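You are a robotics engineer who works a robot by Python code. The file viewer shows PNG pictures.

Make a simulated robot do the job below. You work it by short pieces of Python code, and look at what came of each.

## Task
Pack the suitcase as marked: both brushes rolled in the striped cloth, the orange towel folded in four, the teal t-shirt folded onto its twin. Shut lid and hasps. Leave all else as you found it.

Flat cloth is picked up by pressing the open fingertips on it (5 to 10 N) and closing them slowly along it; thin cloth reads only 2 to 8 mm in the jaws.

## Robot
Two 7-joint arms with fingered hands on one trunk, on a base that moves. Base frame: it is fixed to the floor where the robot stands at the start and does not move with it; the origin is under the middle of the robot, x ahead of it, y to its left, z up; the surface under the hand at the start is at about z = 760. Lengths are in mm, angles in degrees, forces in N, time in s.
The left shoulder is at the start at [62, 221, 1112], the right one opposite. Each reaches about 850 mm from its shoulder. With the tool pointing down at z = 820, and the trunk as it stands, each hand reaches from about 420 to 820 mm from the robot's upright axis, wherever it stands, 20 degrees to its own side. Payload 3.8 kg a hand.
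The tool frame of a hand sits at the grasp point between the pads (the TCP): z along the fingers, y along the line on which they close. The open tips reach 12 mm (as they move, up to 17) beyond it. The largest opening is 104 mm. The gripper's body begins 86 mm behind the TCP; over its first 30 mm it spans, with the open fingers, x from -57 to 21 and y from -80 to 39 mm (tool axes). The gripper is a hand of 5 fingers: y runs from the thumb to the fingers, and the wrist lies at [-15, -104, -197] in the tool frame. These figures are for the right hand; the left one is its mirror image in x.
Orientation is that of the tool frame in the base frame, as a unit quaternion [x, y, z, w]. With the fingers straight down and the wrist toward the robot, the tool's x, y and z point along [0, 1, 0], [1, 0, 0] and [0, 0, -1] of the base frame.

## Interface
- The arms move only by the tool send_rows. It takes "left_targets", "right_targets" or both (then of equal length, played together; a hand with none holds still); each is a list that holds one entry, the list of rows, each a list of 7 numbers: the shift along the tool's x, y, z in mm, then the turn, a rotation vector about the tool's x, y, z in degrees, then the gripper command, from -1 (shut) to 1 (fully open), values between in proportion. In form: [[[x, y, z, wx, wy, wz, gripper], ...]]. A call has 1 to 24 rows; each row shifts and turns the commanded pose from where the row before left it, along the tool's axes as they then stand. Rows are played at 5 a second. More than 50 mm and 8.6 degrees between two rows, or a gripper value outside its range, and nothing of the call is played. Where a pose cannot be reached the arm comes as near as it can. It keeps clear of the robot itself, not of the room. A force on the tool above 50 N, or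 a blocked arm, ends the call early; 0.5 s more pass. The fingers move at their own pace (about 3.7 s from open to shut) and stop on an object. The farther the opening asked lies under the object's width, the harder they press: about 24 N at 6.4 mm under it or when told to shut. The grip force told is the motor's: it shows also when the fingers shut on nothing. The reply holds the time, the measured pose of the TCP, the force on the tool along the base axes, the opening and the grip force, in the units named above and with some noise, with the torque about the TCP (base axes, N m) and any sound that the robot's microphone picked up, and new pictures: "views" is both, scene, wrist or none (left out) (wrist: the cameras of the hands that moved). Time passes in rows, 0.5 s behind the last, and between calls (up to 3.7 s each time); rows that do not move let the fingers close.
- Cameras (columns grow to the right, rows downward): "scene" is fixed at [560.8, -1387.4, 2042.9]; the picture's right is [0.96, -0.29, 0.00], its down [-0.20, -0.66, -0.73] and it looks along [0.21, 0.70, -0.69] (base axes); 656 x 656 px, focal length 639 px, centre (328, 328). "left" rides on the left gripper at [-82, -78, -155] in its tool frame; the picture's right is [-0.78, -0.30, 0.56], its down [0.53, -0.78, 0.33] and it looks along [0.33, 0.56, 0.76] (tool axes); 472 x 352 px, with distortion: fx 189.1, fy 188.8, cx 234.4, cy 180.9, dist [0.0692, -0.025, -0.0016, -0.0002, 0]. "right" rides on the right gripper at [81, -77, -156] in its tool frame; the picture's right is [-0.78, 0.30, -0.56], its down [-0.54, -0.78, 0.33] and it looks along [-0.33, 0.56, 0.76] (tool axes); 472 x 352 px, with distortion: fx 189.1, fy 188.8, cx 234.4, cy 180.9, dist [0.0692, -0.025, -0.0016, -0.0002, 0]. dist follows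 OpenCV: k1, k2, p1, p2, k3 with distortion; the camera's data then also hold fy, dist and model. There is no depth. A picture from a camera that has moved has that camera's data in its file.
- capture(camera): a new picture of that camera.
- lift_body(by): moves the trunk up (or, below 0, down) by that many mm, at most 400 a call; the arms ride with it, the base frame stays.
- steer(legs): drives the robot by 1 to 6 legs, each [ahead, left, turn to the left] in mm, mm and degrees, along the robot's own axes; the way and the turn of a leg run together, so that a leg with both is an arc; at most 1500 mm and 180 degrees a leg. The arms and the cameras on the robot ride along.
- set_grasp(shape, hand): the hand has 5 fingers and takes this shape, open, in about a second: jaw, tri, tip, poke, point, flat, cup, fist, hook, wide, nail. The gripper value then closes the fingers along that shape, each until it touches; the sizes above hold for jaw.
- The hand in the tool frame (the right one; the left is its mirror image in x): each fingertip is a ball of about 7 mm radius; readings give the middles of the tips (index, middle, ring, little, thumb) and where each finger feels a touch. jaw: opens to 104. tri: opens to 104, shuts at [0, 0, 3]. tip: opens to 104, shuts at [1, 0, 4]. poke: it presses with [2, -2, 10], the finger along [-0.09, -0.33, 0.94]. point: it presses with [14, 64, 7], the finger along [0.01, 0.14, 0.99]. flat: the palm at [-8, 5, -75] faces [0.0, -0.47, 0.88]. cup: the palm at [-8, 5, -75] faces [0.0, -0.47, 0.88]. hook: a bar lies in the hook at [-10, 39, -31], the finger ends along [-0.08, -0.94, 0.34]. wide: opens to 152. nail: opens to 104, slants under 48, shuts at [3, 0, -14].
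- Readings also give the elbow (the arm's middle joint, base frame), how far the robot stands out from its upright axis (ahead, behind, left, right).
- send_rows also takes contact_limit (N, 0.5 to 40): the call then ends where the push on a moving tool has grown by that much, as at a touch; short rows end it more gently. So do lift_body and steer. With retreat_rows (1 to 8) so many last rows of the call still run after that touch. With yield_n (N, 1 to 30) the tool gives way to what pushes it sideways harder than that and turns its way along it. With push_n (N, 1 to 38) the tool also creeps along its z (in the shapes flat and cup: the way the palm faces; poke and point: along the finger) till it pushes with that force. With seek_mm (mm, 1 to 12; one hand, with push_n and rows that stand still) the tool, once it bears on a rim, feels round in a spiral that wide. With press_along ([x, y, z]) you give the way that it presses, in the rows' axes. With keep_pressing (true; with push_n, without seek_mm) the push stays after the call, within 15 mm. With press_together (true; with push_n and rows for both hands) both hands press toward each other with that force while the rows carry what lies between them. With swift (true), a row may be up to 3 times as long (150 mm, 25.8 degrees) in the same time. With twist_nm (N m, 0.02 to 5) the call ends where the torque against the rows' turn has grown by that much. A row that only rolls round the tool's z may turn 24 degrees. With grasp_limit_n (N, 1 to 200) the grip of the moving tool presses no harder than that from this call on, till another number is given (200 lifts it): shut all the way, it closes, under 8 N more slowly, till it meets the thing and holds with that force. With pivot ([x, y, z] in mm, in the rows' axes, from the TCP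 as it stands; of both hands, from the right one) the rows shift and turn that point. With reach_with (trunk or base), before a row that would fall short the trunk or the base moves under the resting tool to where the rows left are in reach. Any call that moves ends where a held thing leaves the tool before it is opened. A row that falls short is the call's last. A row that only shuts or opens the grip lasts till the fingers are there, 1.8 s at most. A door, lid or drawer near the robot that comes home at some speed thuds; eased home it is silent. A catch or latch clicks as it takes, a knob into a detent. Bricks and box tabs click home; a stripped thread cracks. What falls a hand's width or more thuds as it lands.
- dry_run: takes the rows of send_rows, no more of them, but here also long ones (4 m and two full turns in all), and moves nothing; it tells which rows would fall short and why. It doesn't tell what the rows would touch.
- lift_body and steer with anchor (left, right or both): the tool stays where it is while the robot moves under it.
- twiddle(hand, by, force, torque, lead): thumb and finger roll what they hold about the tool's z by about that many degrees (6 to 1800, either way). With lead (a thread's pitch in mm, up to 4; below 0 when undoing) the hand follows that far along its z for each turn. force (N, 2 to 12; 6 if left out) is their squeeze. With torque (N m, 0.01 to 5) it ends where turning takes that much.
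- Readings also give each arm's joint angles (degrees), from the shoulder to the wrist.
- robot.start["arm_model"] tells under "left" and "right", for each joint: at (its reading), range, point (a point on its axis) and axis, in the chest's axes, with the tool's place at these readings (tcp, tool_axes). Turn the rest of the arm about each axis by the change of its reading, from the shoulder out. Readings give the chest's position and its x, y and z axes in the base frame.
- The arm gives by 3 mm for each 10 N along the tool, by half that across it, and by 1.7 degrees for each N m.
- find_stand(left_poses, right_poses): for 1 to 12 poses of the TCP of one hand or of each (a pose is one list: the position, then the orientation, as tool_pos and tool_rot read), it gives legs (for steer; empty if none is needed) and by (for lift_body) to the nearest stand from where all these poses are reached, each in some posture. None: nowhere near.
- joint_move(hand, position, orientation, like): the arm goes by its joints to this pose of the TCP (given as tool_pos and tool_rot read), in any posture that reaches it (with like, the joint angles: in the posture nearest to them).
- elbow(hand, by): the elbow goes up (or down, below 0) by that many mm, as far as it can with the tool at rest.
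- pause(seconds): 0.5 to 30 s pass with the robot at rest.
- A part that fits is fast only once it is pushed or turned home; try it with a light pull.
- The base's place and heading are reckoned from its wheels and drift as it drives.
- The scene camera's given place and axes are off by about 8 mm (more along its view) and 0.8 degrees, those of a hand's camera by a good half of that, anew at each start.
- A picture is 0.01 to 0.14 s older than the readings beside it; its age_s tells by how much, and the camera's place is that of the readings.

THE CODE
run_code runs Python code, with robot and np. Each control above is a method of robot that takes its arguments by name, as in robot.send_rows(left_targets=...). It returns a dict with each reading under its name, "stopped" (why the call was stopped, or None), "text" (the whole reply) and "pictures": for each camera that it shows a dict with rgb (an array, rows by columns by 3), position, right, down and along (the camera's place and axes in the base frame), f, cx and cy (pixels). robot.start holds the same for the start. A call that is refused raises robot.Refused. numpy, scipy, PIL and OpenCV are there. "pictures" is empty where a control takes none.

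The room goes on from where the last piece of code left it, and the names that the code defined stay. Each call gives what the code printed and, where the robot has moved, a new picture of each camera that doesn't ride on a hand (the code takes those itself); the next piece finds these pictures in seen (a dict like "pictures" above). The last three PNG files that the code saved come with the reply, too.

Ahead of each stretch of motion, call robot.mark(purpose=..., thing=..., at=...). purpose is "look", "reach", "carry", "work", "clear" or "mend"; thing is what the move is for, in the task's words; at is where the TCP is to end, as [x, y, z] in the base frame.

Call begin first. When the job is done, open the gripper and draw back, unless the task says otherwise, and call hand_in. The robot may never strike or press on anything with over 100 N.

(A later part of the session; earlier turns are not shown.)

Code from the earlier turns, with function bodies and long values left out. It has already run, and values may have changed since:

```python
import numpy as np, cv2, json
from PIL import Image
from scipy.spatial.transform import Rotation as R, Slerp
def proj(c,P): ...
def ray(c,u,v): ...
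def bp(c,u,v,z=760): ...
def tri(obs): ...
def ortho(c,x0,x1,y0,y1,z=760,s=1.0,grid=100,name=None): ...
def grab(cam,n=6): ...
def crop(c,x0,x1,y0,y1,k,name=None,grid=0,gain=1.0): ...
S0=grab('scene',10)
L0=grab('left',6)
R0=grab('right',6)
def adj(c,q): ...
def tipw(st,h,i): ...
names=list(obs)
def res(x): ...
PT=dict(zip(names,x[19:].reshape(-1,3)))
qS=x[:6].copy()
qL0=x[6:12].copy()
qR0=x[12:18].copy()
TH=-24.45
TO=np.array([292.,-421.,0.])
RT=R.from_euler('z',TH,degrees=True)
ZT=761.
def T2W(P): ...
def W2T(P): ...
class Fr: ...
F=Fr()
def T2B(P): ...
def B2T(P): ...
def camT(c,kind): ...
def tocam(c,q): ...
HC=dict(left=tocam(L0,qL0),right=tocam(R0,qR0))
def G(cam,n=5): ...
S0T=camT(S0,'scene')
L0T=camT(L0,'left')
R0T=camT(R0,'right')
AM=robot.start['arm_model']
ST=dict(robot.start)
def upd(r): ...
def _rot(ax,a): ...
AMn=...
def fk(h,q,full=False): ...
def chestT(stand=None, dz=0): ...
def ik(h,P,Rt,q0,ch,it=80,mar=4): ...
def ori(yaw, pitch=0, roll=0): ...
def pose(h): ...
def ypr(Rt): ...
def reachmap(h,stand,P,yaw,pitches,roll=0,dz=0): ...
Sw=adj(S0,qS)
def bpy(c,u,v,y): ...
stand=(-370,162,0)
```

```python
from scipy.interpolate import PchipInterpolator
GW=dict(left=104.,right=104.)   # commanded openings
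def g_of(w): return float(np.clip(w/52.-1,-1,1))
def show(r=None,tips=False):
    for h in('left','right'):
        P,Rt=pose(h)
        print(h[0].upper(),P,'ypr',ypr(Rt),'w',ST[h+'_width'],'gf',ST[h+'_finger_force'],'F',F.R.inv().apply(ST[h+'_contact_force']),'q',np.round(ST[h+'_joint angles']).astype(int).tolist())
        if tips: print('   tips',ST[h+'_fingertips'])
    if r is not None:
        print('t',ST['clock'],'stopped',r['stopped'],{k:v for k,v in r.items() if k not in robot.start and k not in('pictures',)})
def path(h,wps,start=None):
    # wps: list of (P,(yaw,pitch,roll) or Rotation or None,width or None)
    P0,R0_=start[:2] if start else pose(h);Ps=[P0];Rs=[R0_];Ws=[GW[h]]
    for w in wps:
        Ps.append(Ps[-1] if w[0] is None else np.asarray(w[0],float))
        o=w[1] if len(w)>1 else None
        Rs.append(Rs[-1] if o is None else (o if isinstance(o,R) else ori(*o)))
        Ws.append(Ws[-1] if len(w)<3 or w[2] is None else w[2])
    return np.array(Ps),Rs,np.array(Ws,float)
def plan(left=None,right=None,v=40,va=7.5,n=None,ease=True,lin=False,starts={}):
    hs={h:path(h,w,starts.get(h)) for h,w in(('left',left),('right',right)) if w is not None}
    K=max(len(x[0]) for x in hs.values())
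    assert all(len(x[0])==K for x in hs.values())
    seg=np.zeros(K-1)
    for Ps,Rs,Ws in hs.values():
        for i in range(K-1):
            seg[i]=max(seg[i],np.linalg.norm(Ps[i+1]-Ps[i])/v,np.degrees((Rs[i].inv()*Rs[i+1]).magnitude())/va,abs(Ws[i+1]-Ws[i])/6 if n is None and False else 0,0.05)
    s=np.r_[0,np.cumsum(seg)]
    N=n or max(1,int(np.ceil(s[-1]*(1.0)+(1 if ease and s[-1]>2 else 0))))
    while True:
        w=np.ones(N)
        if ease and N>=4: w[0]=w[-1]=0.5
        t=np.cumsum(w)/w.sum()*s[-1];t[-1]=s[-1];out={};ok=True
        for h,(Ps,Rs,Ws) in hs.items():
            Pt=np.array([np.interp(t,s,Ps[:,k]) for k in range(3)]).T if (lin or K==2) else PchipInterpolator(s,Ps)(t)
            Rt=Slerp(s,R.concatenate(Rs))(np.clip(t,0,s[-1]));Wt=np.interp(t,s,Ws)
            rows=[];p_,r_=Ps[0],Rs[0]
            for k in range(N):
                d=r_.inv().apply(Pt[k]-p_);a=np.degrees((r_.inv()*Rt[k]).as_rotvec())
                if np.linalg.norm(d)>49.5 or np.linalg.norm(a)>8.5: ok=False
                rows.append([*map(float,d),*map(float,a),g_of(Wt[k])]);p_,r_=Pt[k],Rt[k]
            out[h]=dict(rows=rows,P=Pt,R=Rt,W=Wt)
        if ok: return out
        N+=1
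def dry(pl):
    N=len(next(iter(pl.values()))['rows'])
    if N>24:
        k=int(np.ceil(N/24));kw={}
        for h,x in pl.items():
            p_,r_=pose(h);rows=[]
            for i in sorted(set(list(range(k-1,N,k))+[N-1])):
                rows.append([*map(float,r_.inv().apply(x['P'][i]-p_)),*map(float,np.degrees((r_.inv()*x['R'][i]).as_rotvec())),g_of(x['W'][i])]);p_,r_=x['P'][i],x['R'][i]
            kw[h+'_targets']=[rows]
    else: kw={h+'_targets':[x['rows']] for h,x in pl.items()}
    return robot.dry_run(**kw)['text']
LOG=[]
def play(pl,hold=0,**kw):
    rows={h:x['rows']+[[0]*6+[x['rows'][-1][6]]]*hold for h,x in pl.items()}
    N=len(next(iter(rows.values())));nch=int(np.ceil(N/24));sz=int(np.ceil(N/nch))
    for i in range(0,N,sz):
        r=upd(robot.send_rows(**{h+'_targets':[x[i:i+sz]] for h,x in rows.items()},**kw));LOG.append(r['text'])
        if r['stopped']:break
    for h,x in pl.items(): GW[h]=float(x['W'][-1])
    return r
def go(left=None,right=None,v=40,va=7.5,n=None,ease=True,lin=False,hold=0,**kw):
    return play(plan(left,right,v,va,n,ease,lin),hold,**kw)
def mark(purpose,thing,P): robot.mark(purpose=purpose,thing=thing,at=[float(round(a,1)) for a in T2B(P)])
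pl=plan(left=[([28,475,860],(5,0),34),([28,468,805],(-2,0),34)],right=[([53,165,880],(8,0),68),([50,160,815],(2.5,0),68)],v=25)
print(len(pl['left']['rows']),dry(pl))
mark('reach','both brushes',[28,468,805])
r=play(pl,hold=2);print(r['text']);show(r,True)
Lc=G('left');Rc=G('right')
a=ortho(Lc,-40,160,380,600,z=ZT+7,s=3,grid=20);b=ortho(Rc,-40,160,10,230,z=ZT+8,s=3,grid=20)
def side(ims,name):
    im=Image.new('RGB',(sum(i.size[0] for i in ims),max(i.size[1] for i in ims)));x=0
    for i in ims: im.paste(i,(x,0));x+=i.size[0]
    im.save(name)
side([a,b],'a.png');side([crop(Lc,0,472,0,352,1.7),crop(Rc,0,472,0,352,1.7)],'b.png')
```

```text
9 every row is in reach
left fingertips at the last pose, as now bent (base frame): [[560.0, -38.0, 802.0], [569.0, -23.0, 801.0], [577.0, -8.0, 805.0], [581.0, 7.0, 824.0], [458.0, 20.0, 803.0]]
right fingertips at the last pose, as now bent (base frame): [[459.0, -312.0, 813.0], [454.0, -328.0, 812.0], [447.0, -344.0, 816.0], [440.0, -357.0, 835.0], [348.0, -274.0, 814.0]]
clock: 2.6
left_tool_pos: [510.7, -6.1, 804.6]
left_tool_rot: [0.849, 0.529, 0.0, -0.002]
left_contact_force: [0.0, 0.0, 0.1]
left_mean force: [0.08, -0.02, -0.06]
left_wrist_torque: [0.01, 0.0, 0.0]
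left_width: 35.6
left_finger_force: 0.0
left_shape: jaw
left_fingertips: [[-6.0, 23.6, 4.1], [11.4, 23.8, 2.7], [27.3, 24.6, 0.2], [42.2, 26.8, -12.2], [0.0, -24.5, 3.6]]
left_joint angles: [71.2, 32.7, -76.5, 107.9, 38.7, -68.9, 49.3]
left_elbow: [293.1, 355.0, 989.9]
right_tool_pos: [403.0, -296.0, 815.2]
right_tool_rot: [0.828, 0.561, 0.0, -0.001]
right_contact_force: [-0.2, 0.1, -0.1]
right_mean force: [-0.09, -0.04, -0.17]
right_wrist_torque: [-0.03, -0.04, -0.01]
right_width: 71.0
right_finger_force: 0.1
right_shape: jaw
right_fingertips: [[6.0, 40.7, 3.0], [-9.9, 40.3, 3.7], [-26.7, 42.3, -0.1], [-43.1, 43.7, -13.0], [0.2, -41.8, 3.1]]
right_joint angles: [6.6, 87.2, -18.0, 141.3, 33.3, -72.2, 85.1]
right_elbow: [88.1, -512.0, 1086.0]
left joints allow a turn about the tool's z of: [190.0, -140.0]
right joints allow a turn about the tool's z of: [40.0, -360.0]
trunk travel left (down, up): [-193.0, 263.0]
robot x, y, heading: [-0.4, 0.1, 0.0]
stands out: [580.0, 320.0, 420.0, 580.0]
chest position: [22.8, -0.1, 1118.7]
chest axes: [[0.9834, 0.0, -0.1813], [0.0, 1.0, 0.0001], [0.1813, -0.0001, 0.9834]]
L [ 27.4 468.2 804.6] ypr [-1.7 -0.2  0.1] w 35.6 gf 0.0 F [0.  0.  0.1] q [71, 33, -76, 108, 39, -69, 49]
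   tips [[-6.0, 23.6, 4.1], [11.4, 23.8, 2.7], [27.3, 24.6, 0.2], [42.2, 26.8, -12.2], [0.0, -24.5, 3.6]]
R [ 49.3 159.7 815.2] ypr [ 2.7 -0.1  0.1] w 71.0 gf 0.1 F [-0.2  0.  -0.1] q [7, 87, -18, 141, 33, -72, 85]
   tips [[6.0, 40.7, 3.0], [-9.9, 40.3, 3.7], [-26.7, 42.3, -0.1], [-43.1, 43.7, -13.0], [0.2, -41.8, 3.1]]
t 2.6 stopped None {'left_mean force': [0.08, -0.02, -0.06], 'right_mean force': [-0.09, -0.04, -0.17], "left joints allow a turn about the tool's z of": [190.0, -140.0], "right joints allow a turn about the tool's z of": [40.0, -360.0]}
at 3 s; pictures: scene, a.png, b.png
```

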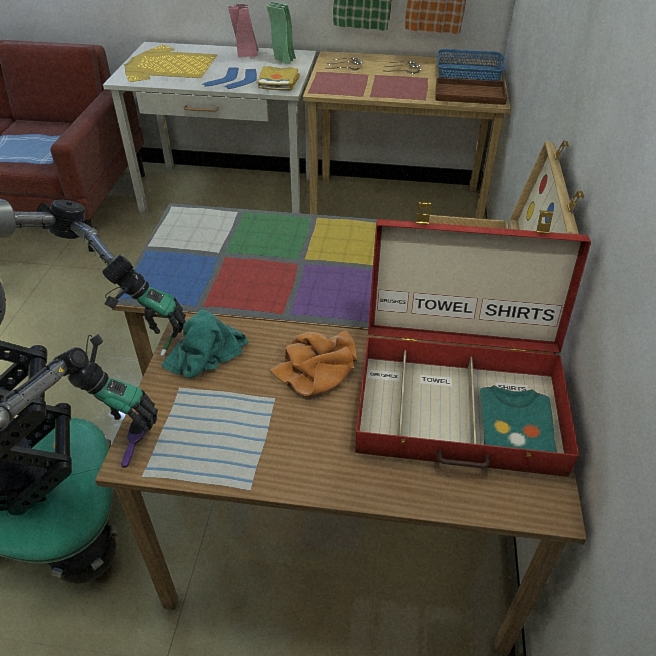

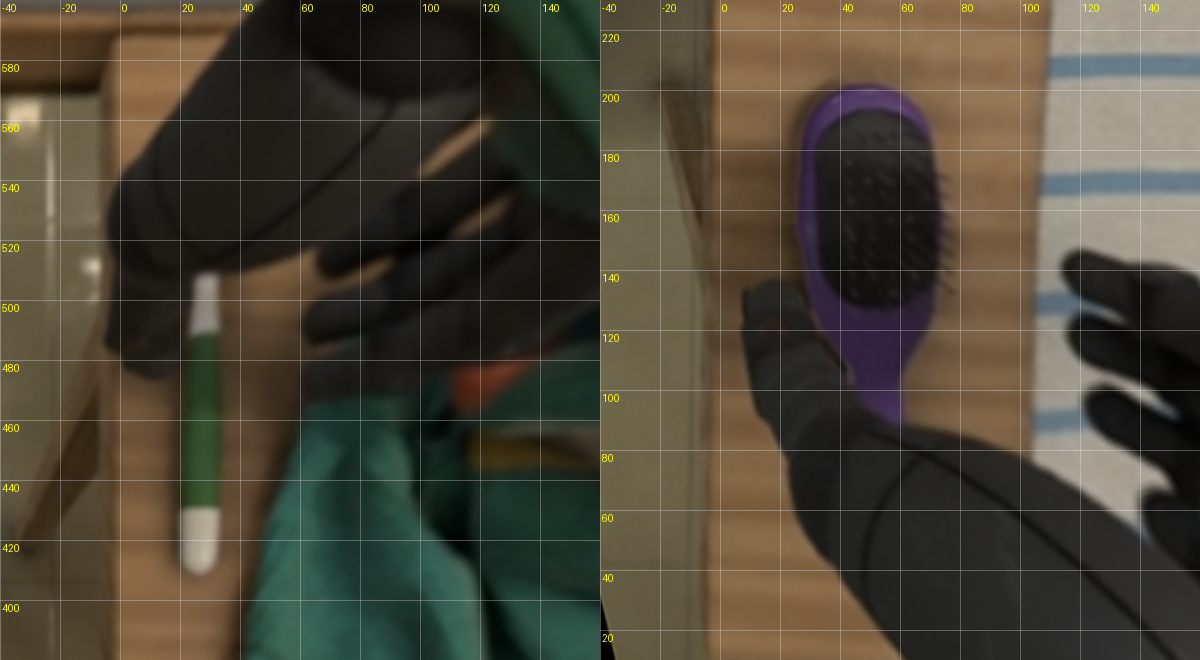

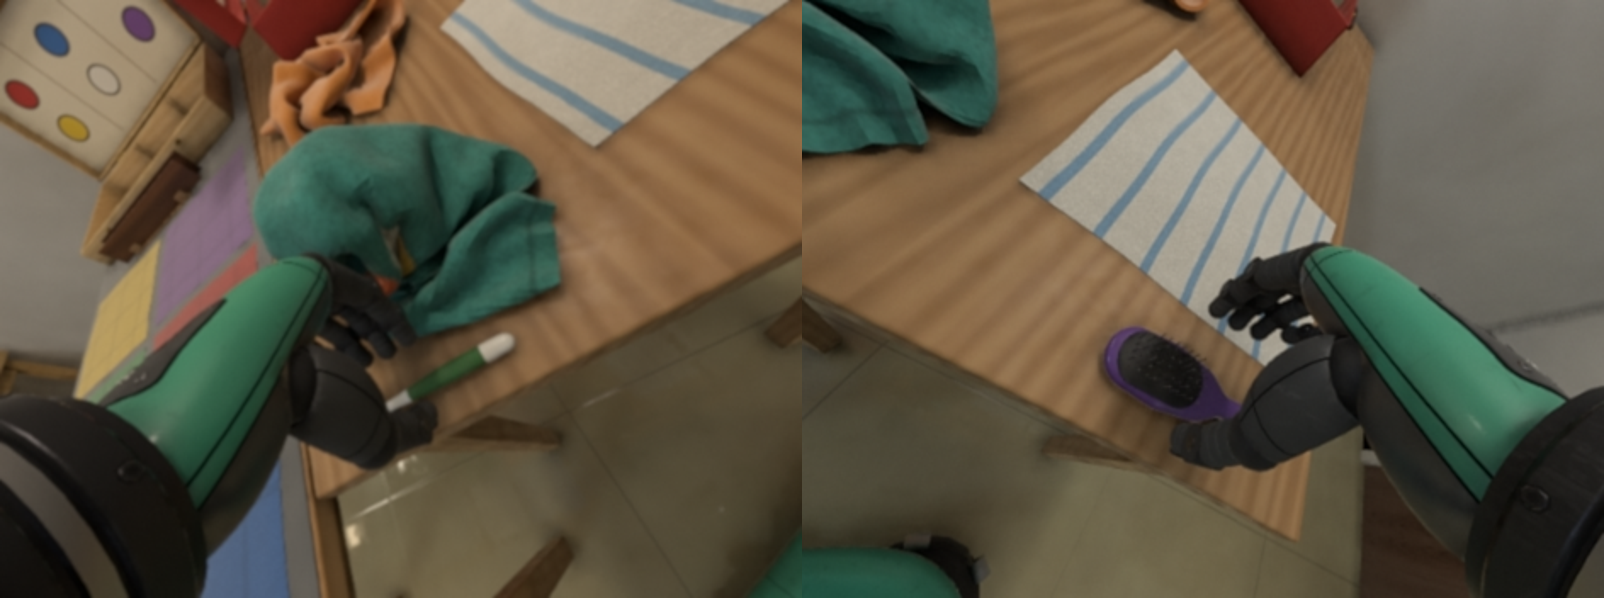

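```python
mark('reach','both brushes',[27.5,468,772])
r=go(left=[([27,468,766],(-2,0),34)],right=[([49,158,775],(2.5,0),68)],v=8,contact_limit=3)
print(r['text'][:300]);show(r,True)
```

```text
clock: 4.8
left_tool_pos: [511.3, -6.5, 775.8]
left_tool_rot: [0.851, 0.526, 0.001, 0.001]
left_contact_force: [-0.1, -0.1, 0.1]
left_wrist_torque: [0.01, -0.01, 0.01]
left_width: 36.0
left_finger_force: 0.0
left_shape: jaw
left_fingertips: [[-6.0, 23.6, 4.1], [11.4, 23.8, 2.7], [27.3, 24.6, 0.2], [
L [ 28.1 468.1 775.8] ypr [-2.1  0.2  0. ] w 36.0 gf 0.0 F [-0.  -0.1  0.1] q [69, 32, -79, 106, 36, -65, 50]
   tips [[-6.0, 23.6, 4.1], [11.4, 23.8, 2.7], [27.3, 24.6, 0.2], [42.2, 26.8, -12.2], [0.0, -24.5, 3.6]]
R [ 48.9 158.9 784.3] ypr [ 2.7 -0.1  0.1] w 71.0 gf 0.2 F [-0.  -0.1  0. ] q [5, 82, -21, 139, 26, -72, 84]
   tips [[6.0, 40.7, 3.0], [-9.9, 40.3, 3.7], [-26.7, 42.3, -0.1], [-43.1, 43.7, -13.0], [0.2, -41.8, 3.1]]
t 4.8 stopped stopped in row 7 (left hand): the force on the tool changed by as much as was asked; the commanded pose now lies on the row's line, as far along as the tool got {"left joints allow a turn about the tool's z of": [180.0, -140.0], "right joints allow a turn about the tool's z of": [40.0, -360.0], 'stopped in row 7 (left hand)': "the force on the tool changed by as much as was asked; the commanded pose now lies on the row's line, as far along as the tool got"}
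at 5 s; pictures: scene
```

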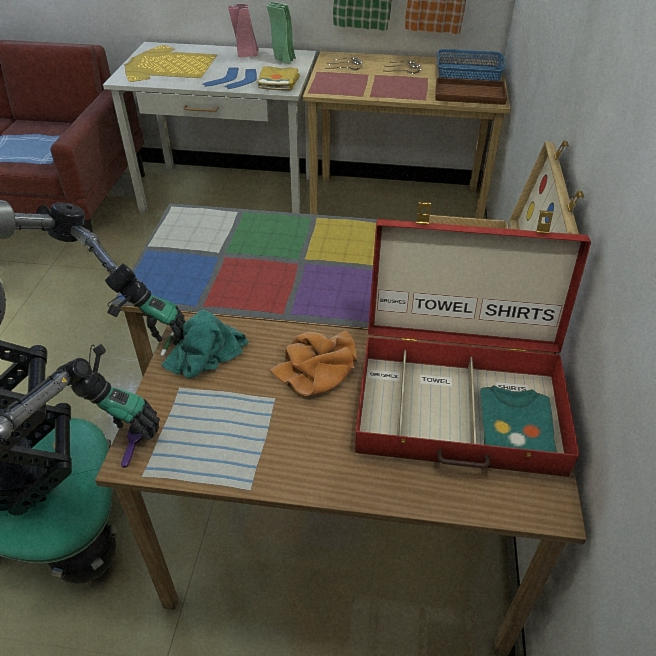

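```python
r=go(left=[([27.5,468,774.8],(-2,0),34)],right=[([49,158,775],(2.5,0),62)],v=5,hold=1)
show(r)
r=go(left=[(None,None,0)],right=[(None,None,0)],n=1,hold=2,grasp_limit_n=14)
print(r['text']);show(r,True)
Lc=G('left');Rc=G('right');side([crop(Lc,0,472,0,352,1.7),crop(Rc,0,472,0,352,1.7)],'b.png')
```

```text
L [ 27.6 467.9 775.4] ypr [-2.1  0.3 -0. ] w 36.0 gf 0.1 F [0.2 0.2 3.1] q [69, 33, -79, 106, 36, -65, 50]
R [ 49.1 157.6 775.6] ypr [ 2.  -0.  -0.3] w 63.5 gf 0.2 F [-0.4  0.1  1.4] q [4, 80, -22, 138, 24, -72, 84]
t 5.8 stopped None {'left_touch': [[-10.0, 24.6, 12.3], None, None, None, None], 'right_touch': [[10.5, 40.4, 12.0], None, None, None, None], "left joints allow a turn about the tool's z of": [180.0, -140.0], "right joints allow a turn about the tool's z of": [90.0, -360.0]}
clock: 7.9
left_tool_pos: [510.5, -6.4, 776.1]
left_tool_rot: [0.851, 0.525, 0.001, 0.001]
left_contact_force: [0.5, 0.0, 3.1]
left_mean force: [0.65, -0.23, 3.91]
left_wrist_torque: [0.02, 0.02, -0.04]
left_width: 4.0
left_finger_force: 5.5
left_shape: jaw
left_fingertips: [[-5.8, 7.9, 3.5], [11.1, 8.0, 3.7], [27.1, 4.4, 0.6], [43.3, 4.2, -12.1], [-0.5, -13.1, 2.5]]
left_touch: [[-6.0, 2.5, 5.1], [11.0, 2.0, 5.8], [30.0, 0.5, 7.3], -, [-0.4, -8.4, 5.3]]
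left_joint angles: [69.1, 32.6, -78.7, 105.7, 35.8, -65.0, 49.6]
left_elbow: [288.2, 354.2, 981.0]
right_tool_pos: [402.4, -298.2, 778.6]
right_tool_rot: [0.831, 0.557, -0.003, 0.001]
right_contact_force: [0.3, -1.5, 7.5]
right_mean force: [0.06, -0.59, 3.15]
right_wrist_torque: [0.07, 0.09, 0.03]
right_width: 36.3
right_finger_force: 5.5
right_shape: jaw
right_fingertips: [[6.0, 26.0, 3.6], [-10.9, 23.6, 4.2], [-26.2, 19.7, -1.0], [-43.3, 21.7, -12.1], [-1.1, -24.7, 1.8]]
right_touch: [[6.8, 19.7, 4.7], [-9.8, 18.7, 5.1], [-25.5, 15.8, 4.2], -, [0.1, -22.8, 6.8]]
right_joint angles: [4.7, 80.1, -22.0, 137.9, 25.1, -72.5, 83.4]
right_elbow: [83.0, -507.1, 1049.1]
left joints allow a turn about the tool's z of: [180.0, -140.0]
right joints allow a turn about the tool's z of: [90.0, -360.0]
trunk travel left (down, up): [-193.0, 263.0]
robot x, y, heading: [-0.4, 0.1, 0.0]
stands out: [560.0, 320.0, 420.0, 580.0]
chest position: [21.9, 0.2, 1119.2]
chest axes: [[0.9837, 0.0, -0.1798], [0.0, 1.0, -0.0002], [0.1798, 0.0002, 0.9837]]
L [ 27.3 467.9 776.1] ypr [-2.2  0.2  0. ] w 4.0 gf 5.5 F [0.5 0.2 3.1] q [69, 33, -79, 106, 36, -65, 50]
   tips [[-5.8, 7.9, 3.5], [11.1, 8.0, 3.7], [27.1, 4.4, 0.6], [43.3, 4.2, -12.1], [-0.5, -13.1, 2.5]]
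R [ 49.7 157.5 778.6] ypr [ 2.1 -0.1 -0.3] w 36.3 gf 5.5 F [ 0.9 -1.2  7.5] q [5, 80, -22, 138, 25, -72, 83]
   tips [[6.0, 26.0, 3.6], [-10.9, 23.6, 4.2], [-26.2, 19.7, -1.0], [-43.3, 21.7, -12.1], [-1.1, -24.7, 1.8]]
t 7.9 stopped None {'left_mean force': [0.65, -0.23, 3.91], 'left_touch': [[-6.0, 2.5, 5.1], [11.0, 2.0, 5.8], [30.0, 0.5, 7.3], None, [-0.4, -8.4, 5.3]], 'right_mean force': [0.06, -0.59, 3.15], 'right_touch': [[6.8, 19.7, 4.7], [-9.8, 18.7, 5.1], [-25.5, 15.8, 4.2], None, [0.1, -22.8, 6.8]], "left joints allow a turn about the tool's z of": [180.0, -140.0], "right joints allow a turn about the tool's z of": [90.0, -360.0]}
at 8 s; pictures: scene, b.png
```

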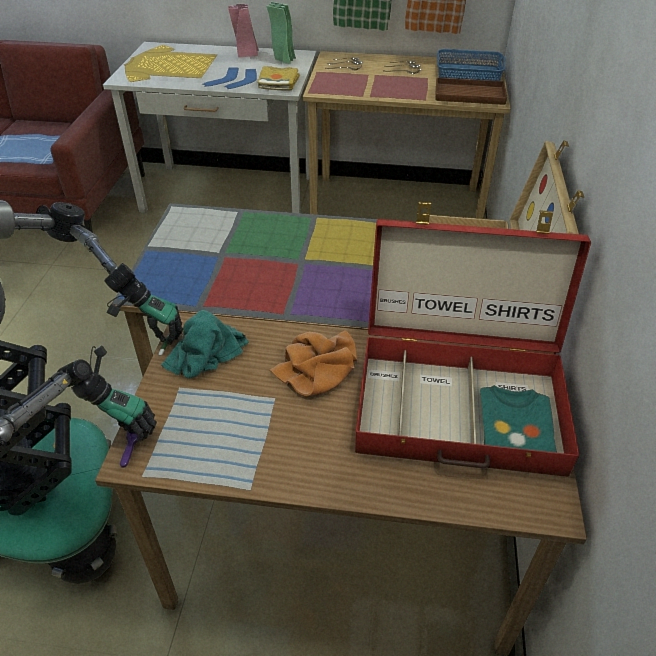

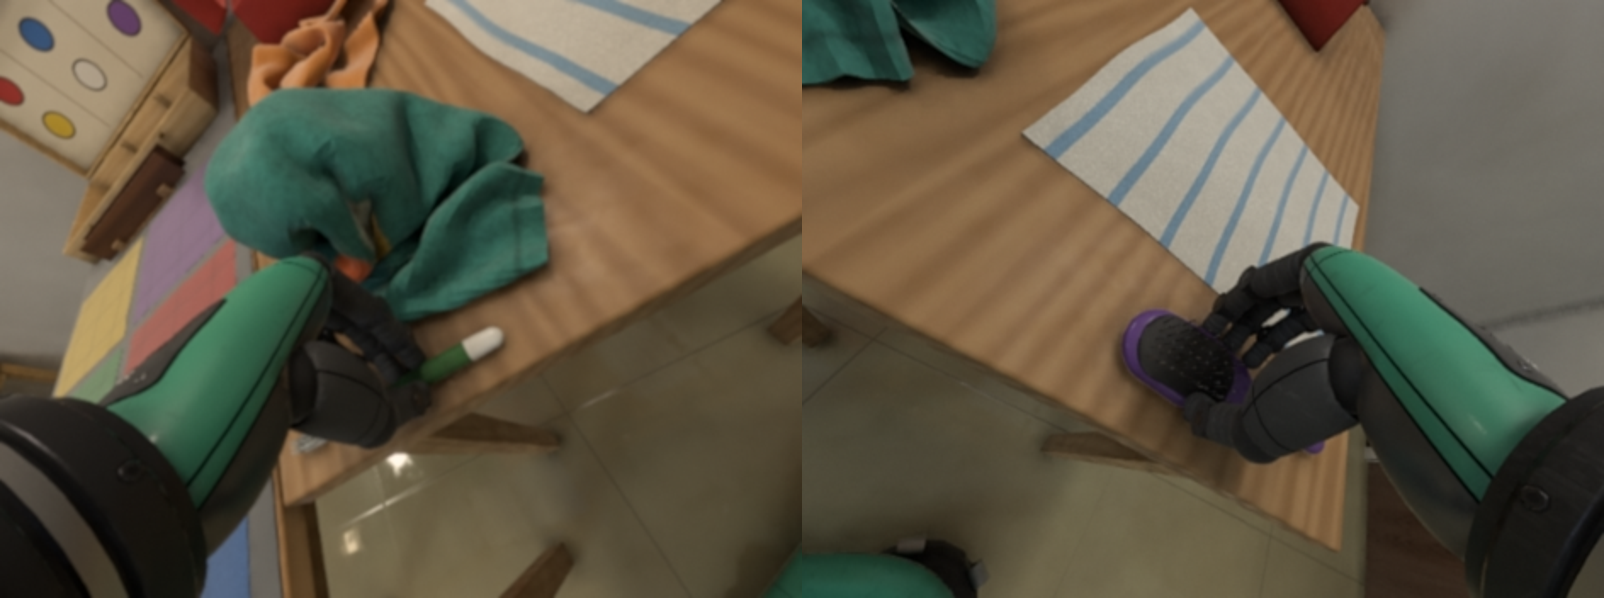

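```python
mark('carry','both brushes',[28,468,800])
r=go(left=[([27.5,468,805],(-2,0))],right=[([49.5,157.5,803],(2,0))],v=8)
show(r,True)
Lc=G('left');Rc=G('right');side([crop(Lc,150,350,130,300,4),crop(Rc,150,350,130,300,4)],'b.png')
Sc=G('scene');crop(Sc,90,250,280,490,5,'a.png',gain=1.3)
```

```text
L [ 27.6 467.8 799.1] ypr [-2.2  0.2  0. ] w 0.0 gf 6.5 F [0. 0. 0.] q [71, 33, -77, 108, 38, -68, 49]
   tips [[-5.8, 3.9, 4.8], [10.7, 3.3, 3.9], [27.8, 4.2, 0.3], [43.7, 6.6, -11.7], [0.0, -7.6, 3.3]]
R [ 48.9 157.8 795.6] ypr [2.2 0.4 0.2] w 29.8 gf 10.5 F [-0.1 -0.  -0.6] q [4, 84, -20, 140, 28, -72, 86]
   tips [[5.8, 22.9, 4.5], [-10.8, 21.0, 3.4], [-27.2, 17.4, 0.2], [-43.1, 18.4, -11.9], [0.2, -24.1, 2.7]]
t 9.1 stopped stopped in row 4 (left hand): the held thing left the tool; the commanded pose is now the measured one {'right_touch': [[7.3, 17.8, 5.9], [-10.2, 15.6, 5.6], None, None, [-1.4, -20.6, 3.6]], "left joints allow a turn about the tool's z of": [190.0, -140.0], "right joints allow a turn about the tool's z of": [40.0, -360.0], 'stopped in row 4 (left hand)': 'the held thing left the tool; the commanded pose is now the measured one'}
at 9 s; pictures: scene, b.png, a.png
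```

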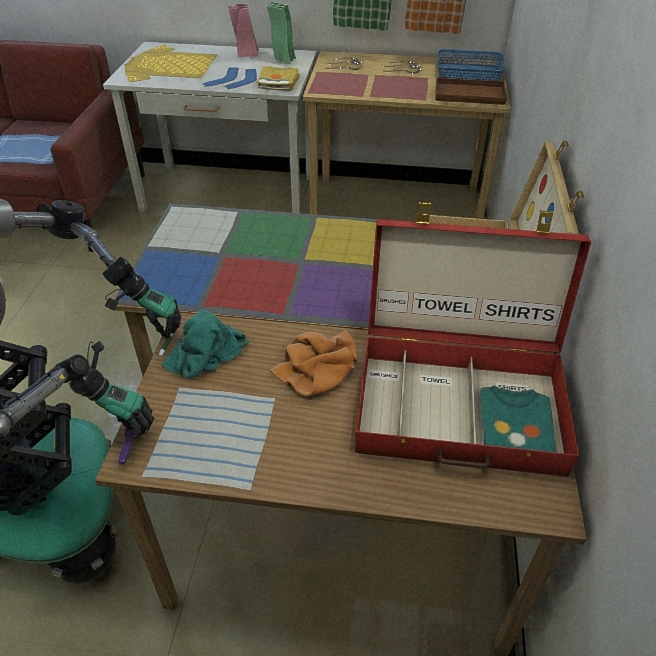

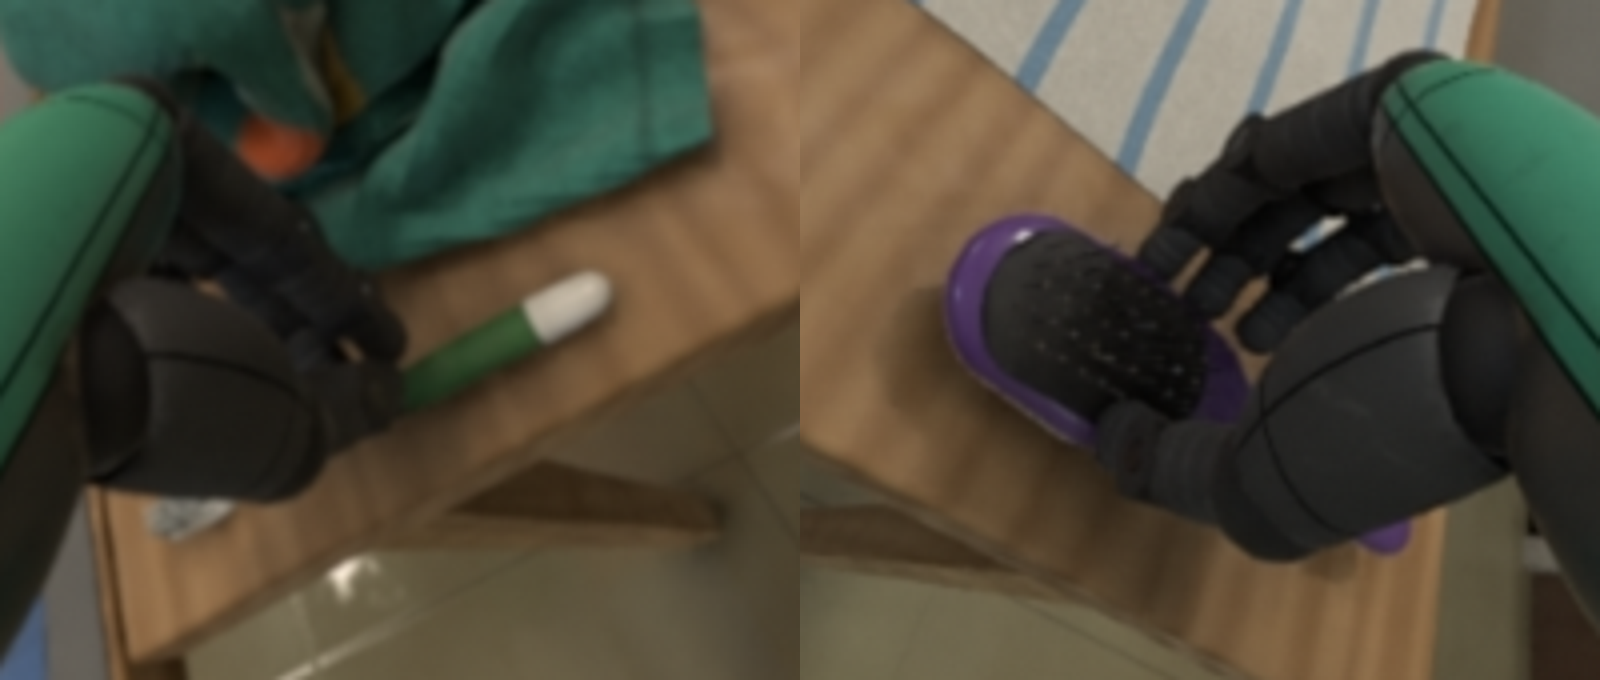

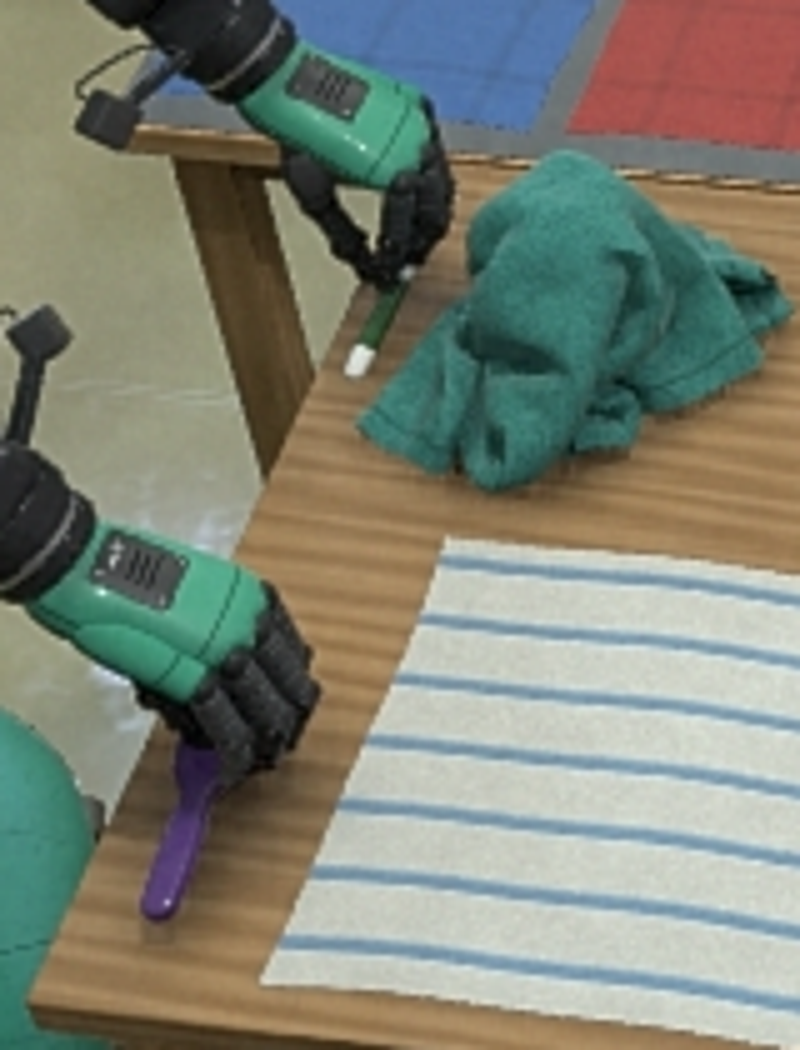

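```python
CMD={h:pose(h) for h in('left','right')}
def path(h,wps,start=None):
    P0,R0_=start[:2] if start else CMD[h];Ps=[P0];Rs=[R0_];Ws=[GW[h]]
    for w in wps:
        Ps.append(Ps[-1] if w[0] is None else np.asarray(w[0],float))
        o=w[1] if len(w)>1 else None
        Rs.append(Rs[-1] if o is None else (o if isinstance(o,R) else ori(*o)))
        Ws.append(Ws[-1] if len(w)<3 or w[2] is None else w[2])
    return np.array(Ps),Rs,np.array(Ws,float)
def sync():
    for h in('left','right'): CMD[h]=pose(h)
def play(pl,hold=0,**kw):
    rows={h:x['rows']+[[0]*6+[x['rows'][-1][6]]]*hold for h,x in pl.items()}
    N=len(next(iter(rows.values())));nch=int(np.ceil(N/24));sz=int(np.ceil(N/nch))
    for i in range(0,N,sz):
        r=upd(robot.send_rows(**{h+'_targets':[x[i:i+sz]] for h,x in rows.items()},**kw));LOG.append(r['text'])
        if r['stopped']:break
    for h,x in pl.items():
        GW[h]=float(x['W'][-1])
        if r['stopped'] or 'push_n' in kw or 'yield_n' in kw: CMD[h]=pose(h)
        else:
            CMD[h]=(x['P'][-1],x['R'][-1])
            e=np.linalg.norm(CMD[h][0]-pose(h)[0])
            if e>2.5: print('!! off by',h,pose(h)[0]-CMD[h][0])
    return r
def show(r=None,tips=False):
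    for h in('left','right'):
        P,Rt=pose(h)
        print(h[0].upper(),P,'ypr',ypr(Rt),'w',ST[h+'_width'],'gf',ST[h+'_finger_force'],'F',F.R.inv().apply(ST[h+'_contact_force']),'q',np.round(ST[h+'_joint angles']).astype(int).tolist())
        if tips: print('   tips',ST[h+'_fingertips'])
    if r is not None:
        print('t',ST['clock'],'stopped',r['stopped'],{k:v for k,v in r.items() if k not in robot.start and k not in('pictures',) and 'joints allow' not in k and not k.startswith('stopped')})
mark('carry','hairbrush',[243,202,782])
r=go(left=[([26,468,815],(-2,0)),([24,468,825],(-2,0)),([24,468,825],(-2,0))],right=[([85,166,815],(2,0)),([205,194,815],(0,0)),([243,202,795],(0,0))],v=25)
show(r)
r=go(right=[([243,202,776],(0,0))],v=5,contact_limit=2)
show(r,True)
Rc=G('right');Lc=G('left')
side([ortho(Rc,150,350,60,280,z=ZT+10,s=3,grid=20),ortho(Lc,-40,160,380,600,z=ZT+7,s=3,grid=20)],'a.png')
```

```text
L [ 24.3 467.8 825. ] ypr [-2.2  0.2  0. ] w 0.0 gf 3.2 F [ 0.   0.  -0.1] q [72, 33, -75, 110, 40, -71, 49]
R [243.3 201.9 794.5] ypr [-0.  -0.1 -0.2] w 26.7 gf 13.8 F [-0.3 -0.3 -0.3] q [42, 48, -32, 96, 27, -76, 51]
t 11.8 stopped None {'right_touch': [[7.3, 17.6, 4.7], [-9.5, 16.4, 6.6], [-22.5, 14.0, 6.7], None, [0.3, -20.0, 3.7]]}
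L [ 24.2 467.9 824.8] ypr [-2.2  0.2  0. ] w 0.0 gf 2.6 F [ 0.1 -0.   0. ] q [72, 33, -75, 110, 40, -71, 49]
   tips [[-5.9, 1.0, 3.6], [10.1, 2.2, 3.8], [27.8, 4.2, 0.3], [43.7, 6.6, -11.7], [1.1, -7.8, 2.1]]
R [243.4 202.  782.2] ypr [-0.   0.1 -0.3] w 26.7 gf 13.9 F [0.5 0.2 1.2] q [41, 48, -32, 95, 26, -75, 52]
   tips [[6.7, 23.0, 4.5], [-11.5, 20.7, 5.4], [-26.8, 15.3, -0.3], [-43.4, 16.4, -12.1], [-0.2, -23.9, 2.8]]
t 13.3 stopped stopped in row 5 (right hand): the force on the tool changed by as much as was asked; the commanded pose now lies on the row's line, as far along as the tool got {'right_touch': [[7.4, 18.3, 4.8], [-9.0, 16.1, 5.8], [-24.5, 13.6, 5.5], None, [1.1, -19.9, 4.2]]}
at 13 s; pictures: scene, a.png
```

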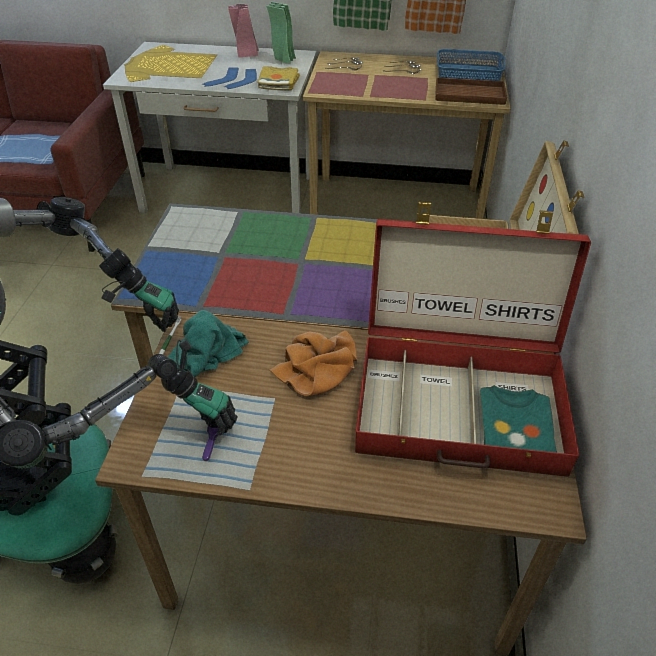

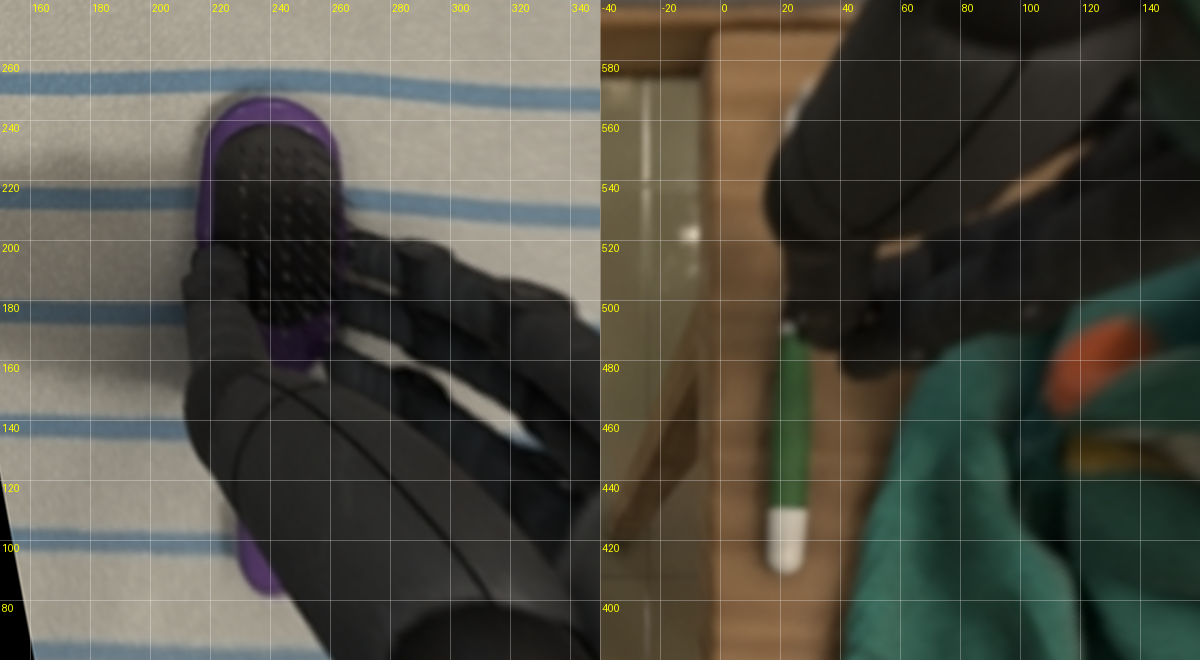

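```python
mark('clear','hairbrush',[225,175,860])
r=go(right=[(None,None,58)],n=3,grasp_limit_n=200)
r=go(right=[([242,202,815],None,58),([225,175,860],(5,0),50)],v=25)
mark('mend','toothbrush',[23,470,790])
r=upd(robot.set_grasp(shape='nail',hand='left'));GW['left']=104;show(r,True)
r=go(left=[([22,470,815],(-1.5,0),24)],n=8,hold=2)
show(r,True)
Lc=G('left');Sc=G('scene')
side([ortho(Sc,80,400,0,320,z=ZT+8,s=2,grid=20),ortho(Lc,-40,160,380,600,z=ZT+7,s=3,grid=20)],'a.png')
```

```text
L [ 24.2 467.9 825. ] ypr [-2.1  0.2  0. ] w 92.4 gf 0.0 F [-0.1 -0.   0.2] q [72, 33, -75, 110, 40, -71, 49]
   tips [[-2.0, 57.3, 1.8], [9.1, -6.4, -43.8], [25.1, -6.6, -53.9], [35.8, -7.4, -58.1], [-0.2, -57.4, 1.9]]
R [224.9 174.9 859.2] ypr [ 4.8 -0.2  0.1] w 49.9 gf 0.1 F [-0.1 -0.  -0.1] q [40, 56, -24, 106, 38, -80, 46]
   tips [[5.9, 31.7, 4.0], [-10.0, 31.6, 4.4], [-28.0, 32.4, -0.8], [-41.3, 34.4, -12.1], [0.3, -33.3, 3.6]]
t 17.6 stopped None {}
L [ 22.8 469.6 815.2] ypr [-1.7 -0.   0.2] w 23.6 gf 0.0 F [-0.  -0.1  0.2] q [71, 34, -76, 110, 39, -70, 49]
   tips [[-1.8, 18.9, -13.7], [8.9, -4.1, -47.6], [26.0, -7.3, -54.8], [36.3, -7.6, -62.7], [-2.3, -18.6, -15.3]]
R [224.9 175.  859.2] ypr [ 4.8 -0.2  0.1] w 49.9 gf 0.1 F [-0.   0.1 -0.1] q [40, 56, -24, 106, 38, -80, 46]
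   tips [[5.9, 31.7, 4.0], [-10.0, 31.6, 4.4], [-28.0, 32.4, -0.8], [-41.3, 34.4, -12.1], [0.3, -33.3, 3.6]]
t 20.9 stopped None {'left_mean force': [-0.04, -0.14, 0.15], 'right_mean force': [-0.1, 0.07, -0.14]}
at 21 s; pictures: scene, a.png
```

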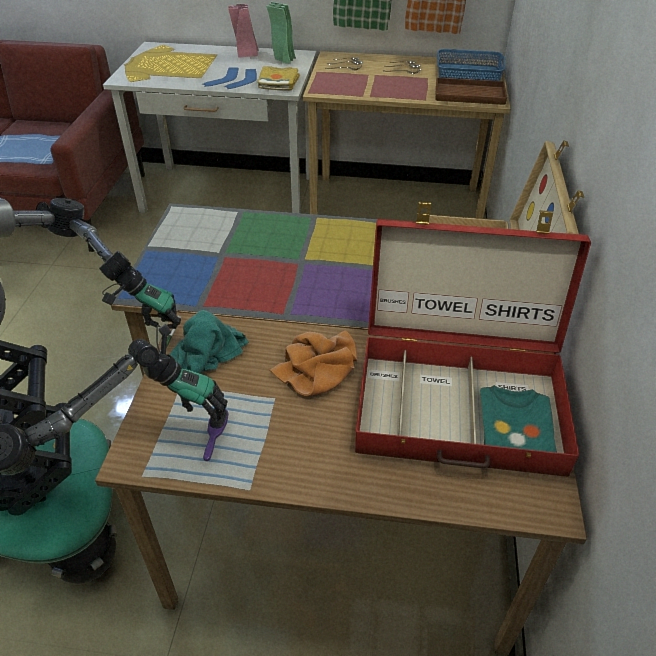

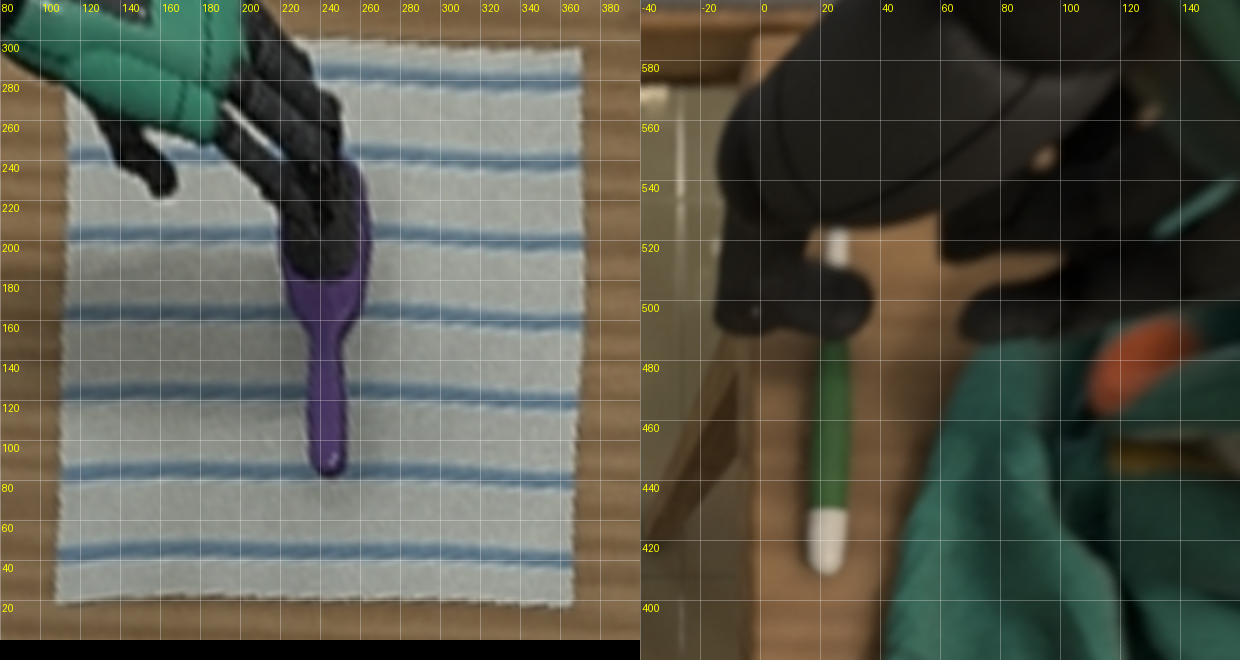

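```python
mark('reach','toothbrush',[23.5,474,758])
r=go(left=[([23.5,474,763],(-1.5,0),24)],v=15)
r=go(left=[(None,None,24)],n=5,push_n=3);show(r,True)
r=go(left=[(None,None,0)],n=1,hold=3,push_n=3,grasp_limit_n=6);show(r,True)
mark('carry','toothbrush',[23.5,474,800])
P=pose('left')[0]
r=go(left=[(P+[0,0,32],None,0)],v=8);show(r,True)
Lc=G('left');Sc=G('scene')
side([crop(Lc,150,350,130,300,4),crop(Sc,120,220,280,380,6.8,gain=1.3)],'a.png')
```

```text
L [ 23.8 474.5 757.3] ypr [-1.7 -0.   0.2] w 23.9 gf 0.1 F [-0.2 -0.2  0.2] q [66, 33, -78, 105, 33, -64, 49]
   tips [[-1.8, 18.9, -13.7], [8.8, -3.8, -47.6], [26.0, -7.3, -54.8], [36.3, -7.6, -62.7], [-2.2, -19.8, -15.1]]
R [224.9 175.  859.2] ypr [ 4.8 -0.2  0.1] w 49.9 gf 0.0 F [-0.  -0.1 -0.2] q [40, 56, -24, 106, 38, -80, 46]
   tips [[5.9, 31.7, 4.0], [-10.0, 31.6, 4.4], [-28.0, 32.4, -0.8], [-41.3, 34.4, -12.1], [0.3, -33.3, 3.6]]
t 23.9 stopped None {'left_mean force': [0.01, -0.1, 0.16], 'right_mean force': [-0.1, 0.07, -0.12]}
L [ 24.1 474.2 756.9] ypr [-1.7  0.2  0. ] w 6.5 gf 5.8 F [1.2 0.1 3.4] q [66, 33, -78, 105, 33, -63, 49]
   tips [[-4.9, 9.3, -14.4], [9.8, -4.3, -58.4], [25.4, -5.9, -64.9], [36.9, -6.1, -69.6], [-1.9, -13.0, -14.5]]
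R [224.8 174.8 859.2] ypr [ 4.8 -0.2  0.1] w 49.9 gf 0.0 F [0. 0. 0.] q [40, 56, -24, 106, 38, -80, 46]
   tips [[5.9, 31.7, 4.0], [-10.0, 31.6, 4.4], [-28.0, 32.4, -0.8], [-41.3, 34.4, -12.1], [0.3, -33.3, 3.6]]
t 26.5 stopped None {'left_mean force': [1.07, -0.2, 3.39], 'left_touch': [[-4.2, 5.1, -11.5], None, None, None, [-2.8, -7.1, -11.8]], 'right_mean force': [-0.06, 0.02, -0.1]}
L [ 24.1 474.2 788.2] ypr [-1.7  0.1  0.1] w 5.6 gf 6.3 F [-0.1 -0.  -0.3] q [68, 34, -76, 108, 36, -67, 48]
   tips [[-4.0, 7.6, -14.1], [9.8, -4.3, -58.4], [24.4, -5.2, -63.9], [36.9, -6.1, -69.6], [-1.9, -13.0, -14.5]]
R [224.9 175.  859.3] ypr [ 4.8 -0.2  0.1] w 49.9 gf 0.1 F [ 0.1 -0.2  0. ] q [40, 56, -24, 106, 38, -80, 46]
   tips [[5.9, 31.7, 4.0], [-10.0, 31.6, 4.4], [-28.0, 32.4, -0.8], [-41.3, 34.4, -12.1], [0.3, -33.3, 3.6]]
t 28.1 stopped None {'left_touch': [[-1.9, 3.0, -10.0], None, None, None, [-3.2, -7.1, -11.6]]}
at 28 s; pictures: scene, a.png
```

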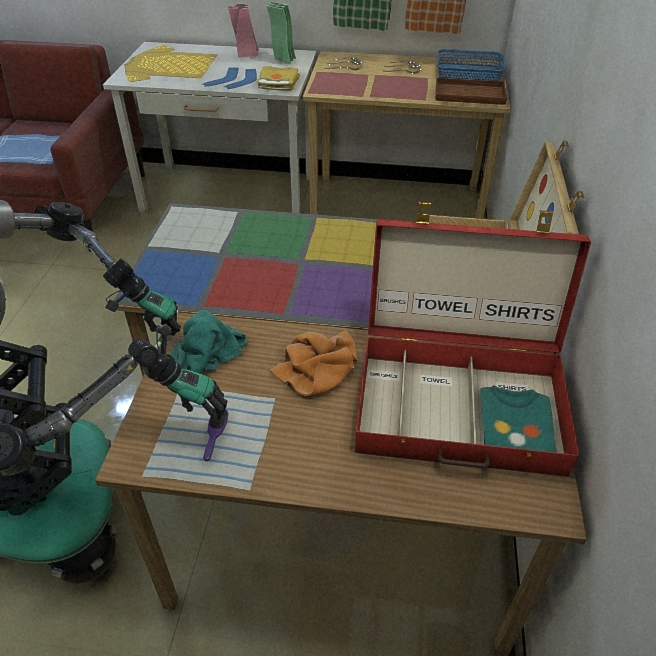

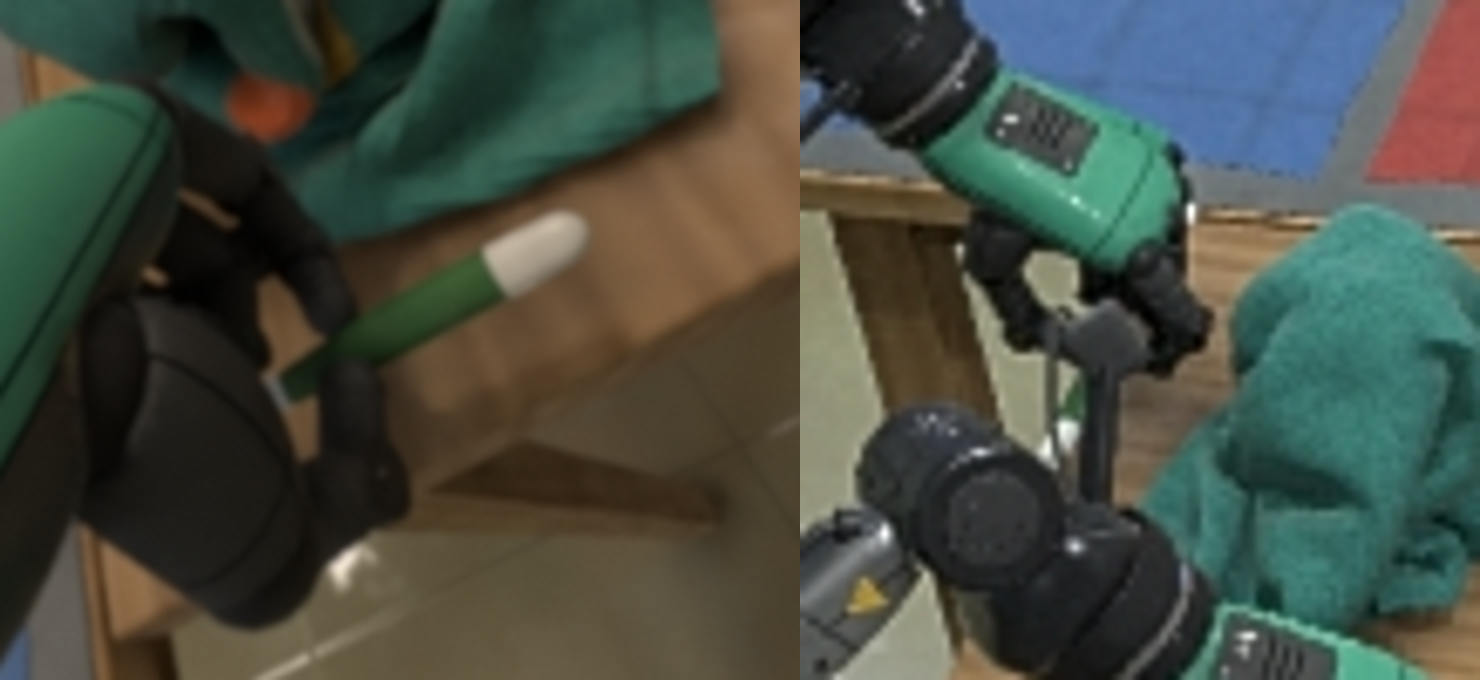

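```python
def baseT():
    x,y,h=ST['robot x, y, heading'];P=B2T([x,y,0]);return P[0],P[1],h-F.R.as_euler('ZYX',degrees=True)[0]
def leg(a,b):
    th=np.radians(a[2]);d=np.array([b[0]-a[0],b[1]-a[1]]);d=np.array([[np.cos(th),np.sin(th)],[-np.sin(th),np.cos(th)]])@d
    w=np.radians(b[2]-a[2])
    if abs(w)>1e-4:
        V=np.array([[np.sin(w),-(1-np.cos(w))],[1-np.cos(w),np.sin(w)]])/w;d=np.linalg.solve(V,d)
    return [float(d[0]),float(d[1]),float(b[2]-a[2])]
mark('carry','toothbrush',[171,160,865])
r=go(left=[([26,470,865],None,0)],v=20);show(r)
lg=leg(baseT(),(-335,162,0));print(baseT(),lg)
r=upd(robot.steer(legs=[lg]));sync();show(r);print(baseT())
Lc=G('left');Rc=G('right');Sc=G('scene')
side([ortho(Lc,-20,420,-20,340,z=ZT+3,s=1.6,grid=20),ortho(Rc,-20,420,-20,340,z=ZT+3,s=1.6,grid=20)],'a.png')
side([crop(Lc,0,472,0,352,1.7),crop(Rc,0,472,0,352,1.7)],'b.png')
```

```text
L [ 25.9 469.2 864.7] ypr [-1.8  0.1  0.1] w 5.6 gf 6.0 F [ 0.   0.  -0.2] q [75, 33, -72, 111, 44, -75, 48]
R [224.9 174.9 859.2] ypr [ 4.8 -0.2  0.1] w 49.9 gf 0.1 F [-0.1 -0.   0. ] q [40, 56, -24, 105, 38, -80, 46]
t 29.5 stopped None {'left_touch': [[-1.1, 2.7, -10.9], None, None, None, [-3.5, -6.9, -11.5]]}
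(np.float64(-440.47125667185355), np.float64(262.3128705304375), np.float64(24.45)) [82.46243607085611, -121.29000669958008, -24.45]
L [172.2 150.9 863.9] ypr [-26.9   0.    0.1] w 5.6 gf 5.9 F [-0.1 -0.2 -0.5] q [75, 33, -72, 111, 44, -75, 48]
R [ 226.4 -200.7  858.7] ypr [-20.4  -0.1   0.6] w 49.9 gf 0.1 F [-0.2 -0.3  0. ] q [40, 57, -24, 106, 38, -80, 46]
t 31.6 stopped None {'left_touch': [[-2.7, 3.7, -10.9], None, None, None, [-3.1, -6.9, -11.5]]}
(np.float64(-342.5302360327951), np.float64(163.59809718733794), np.float64(-0.5500000000000007))
at 32 s; pictures: scene, a.png, b.png
```

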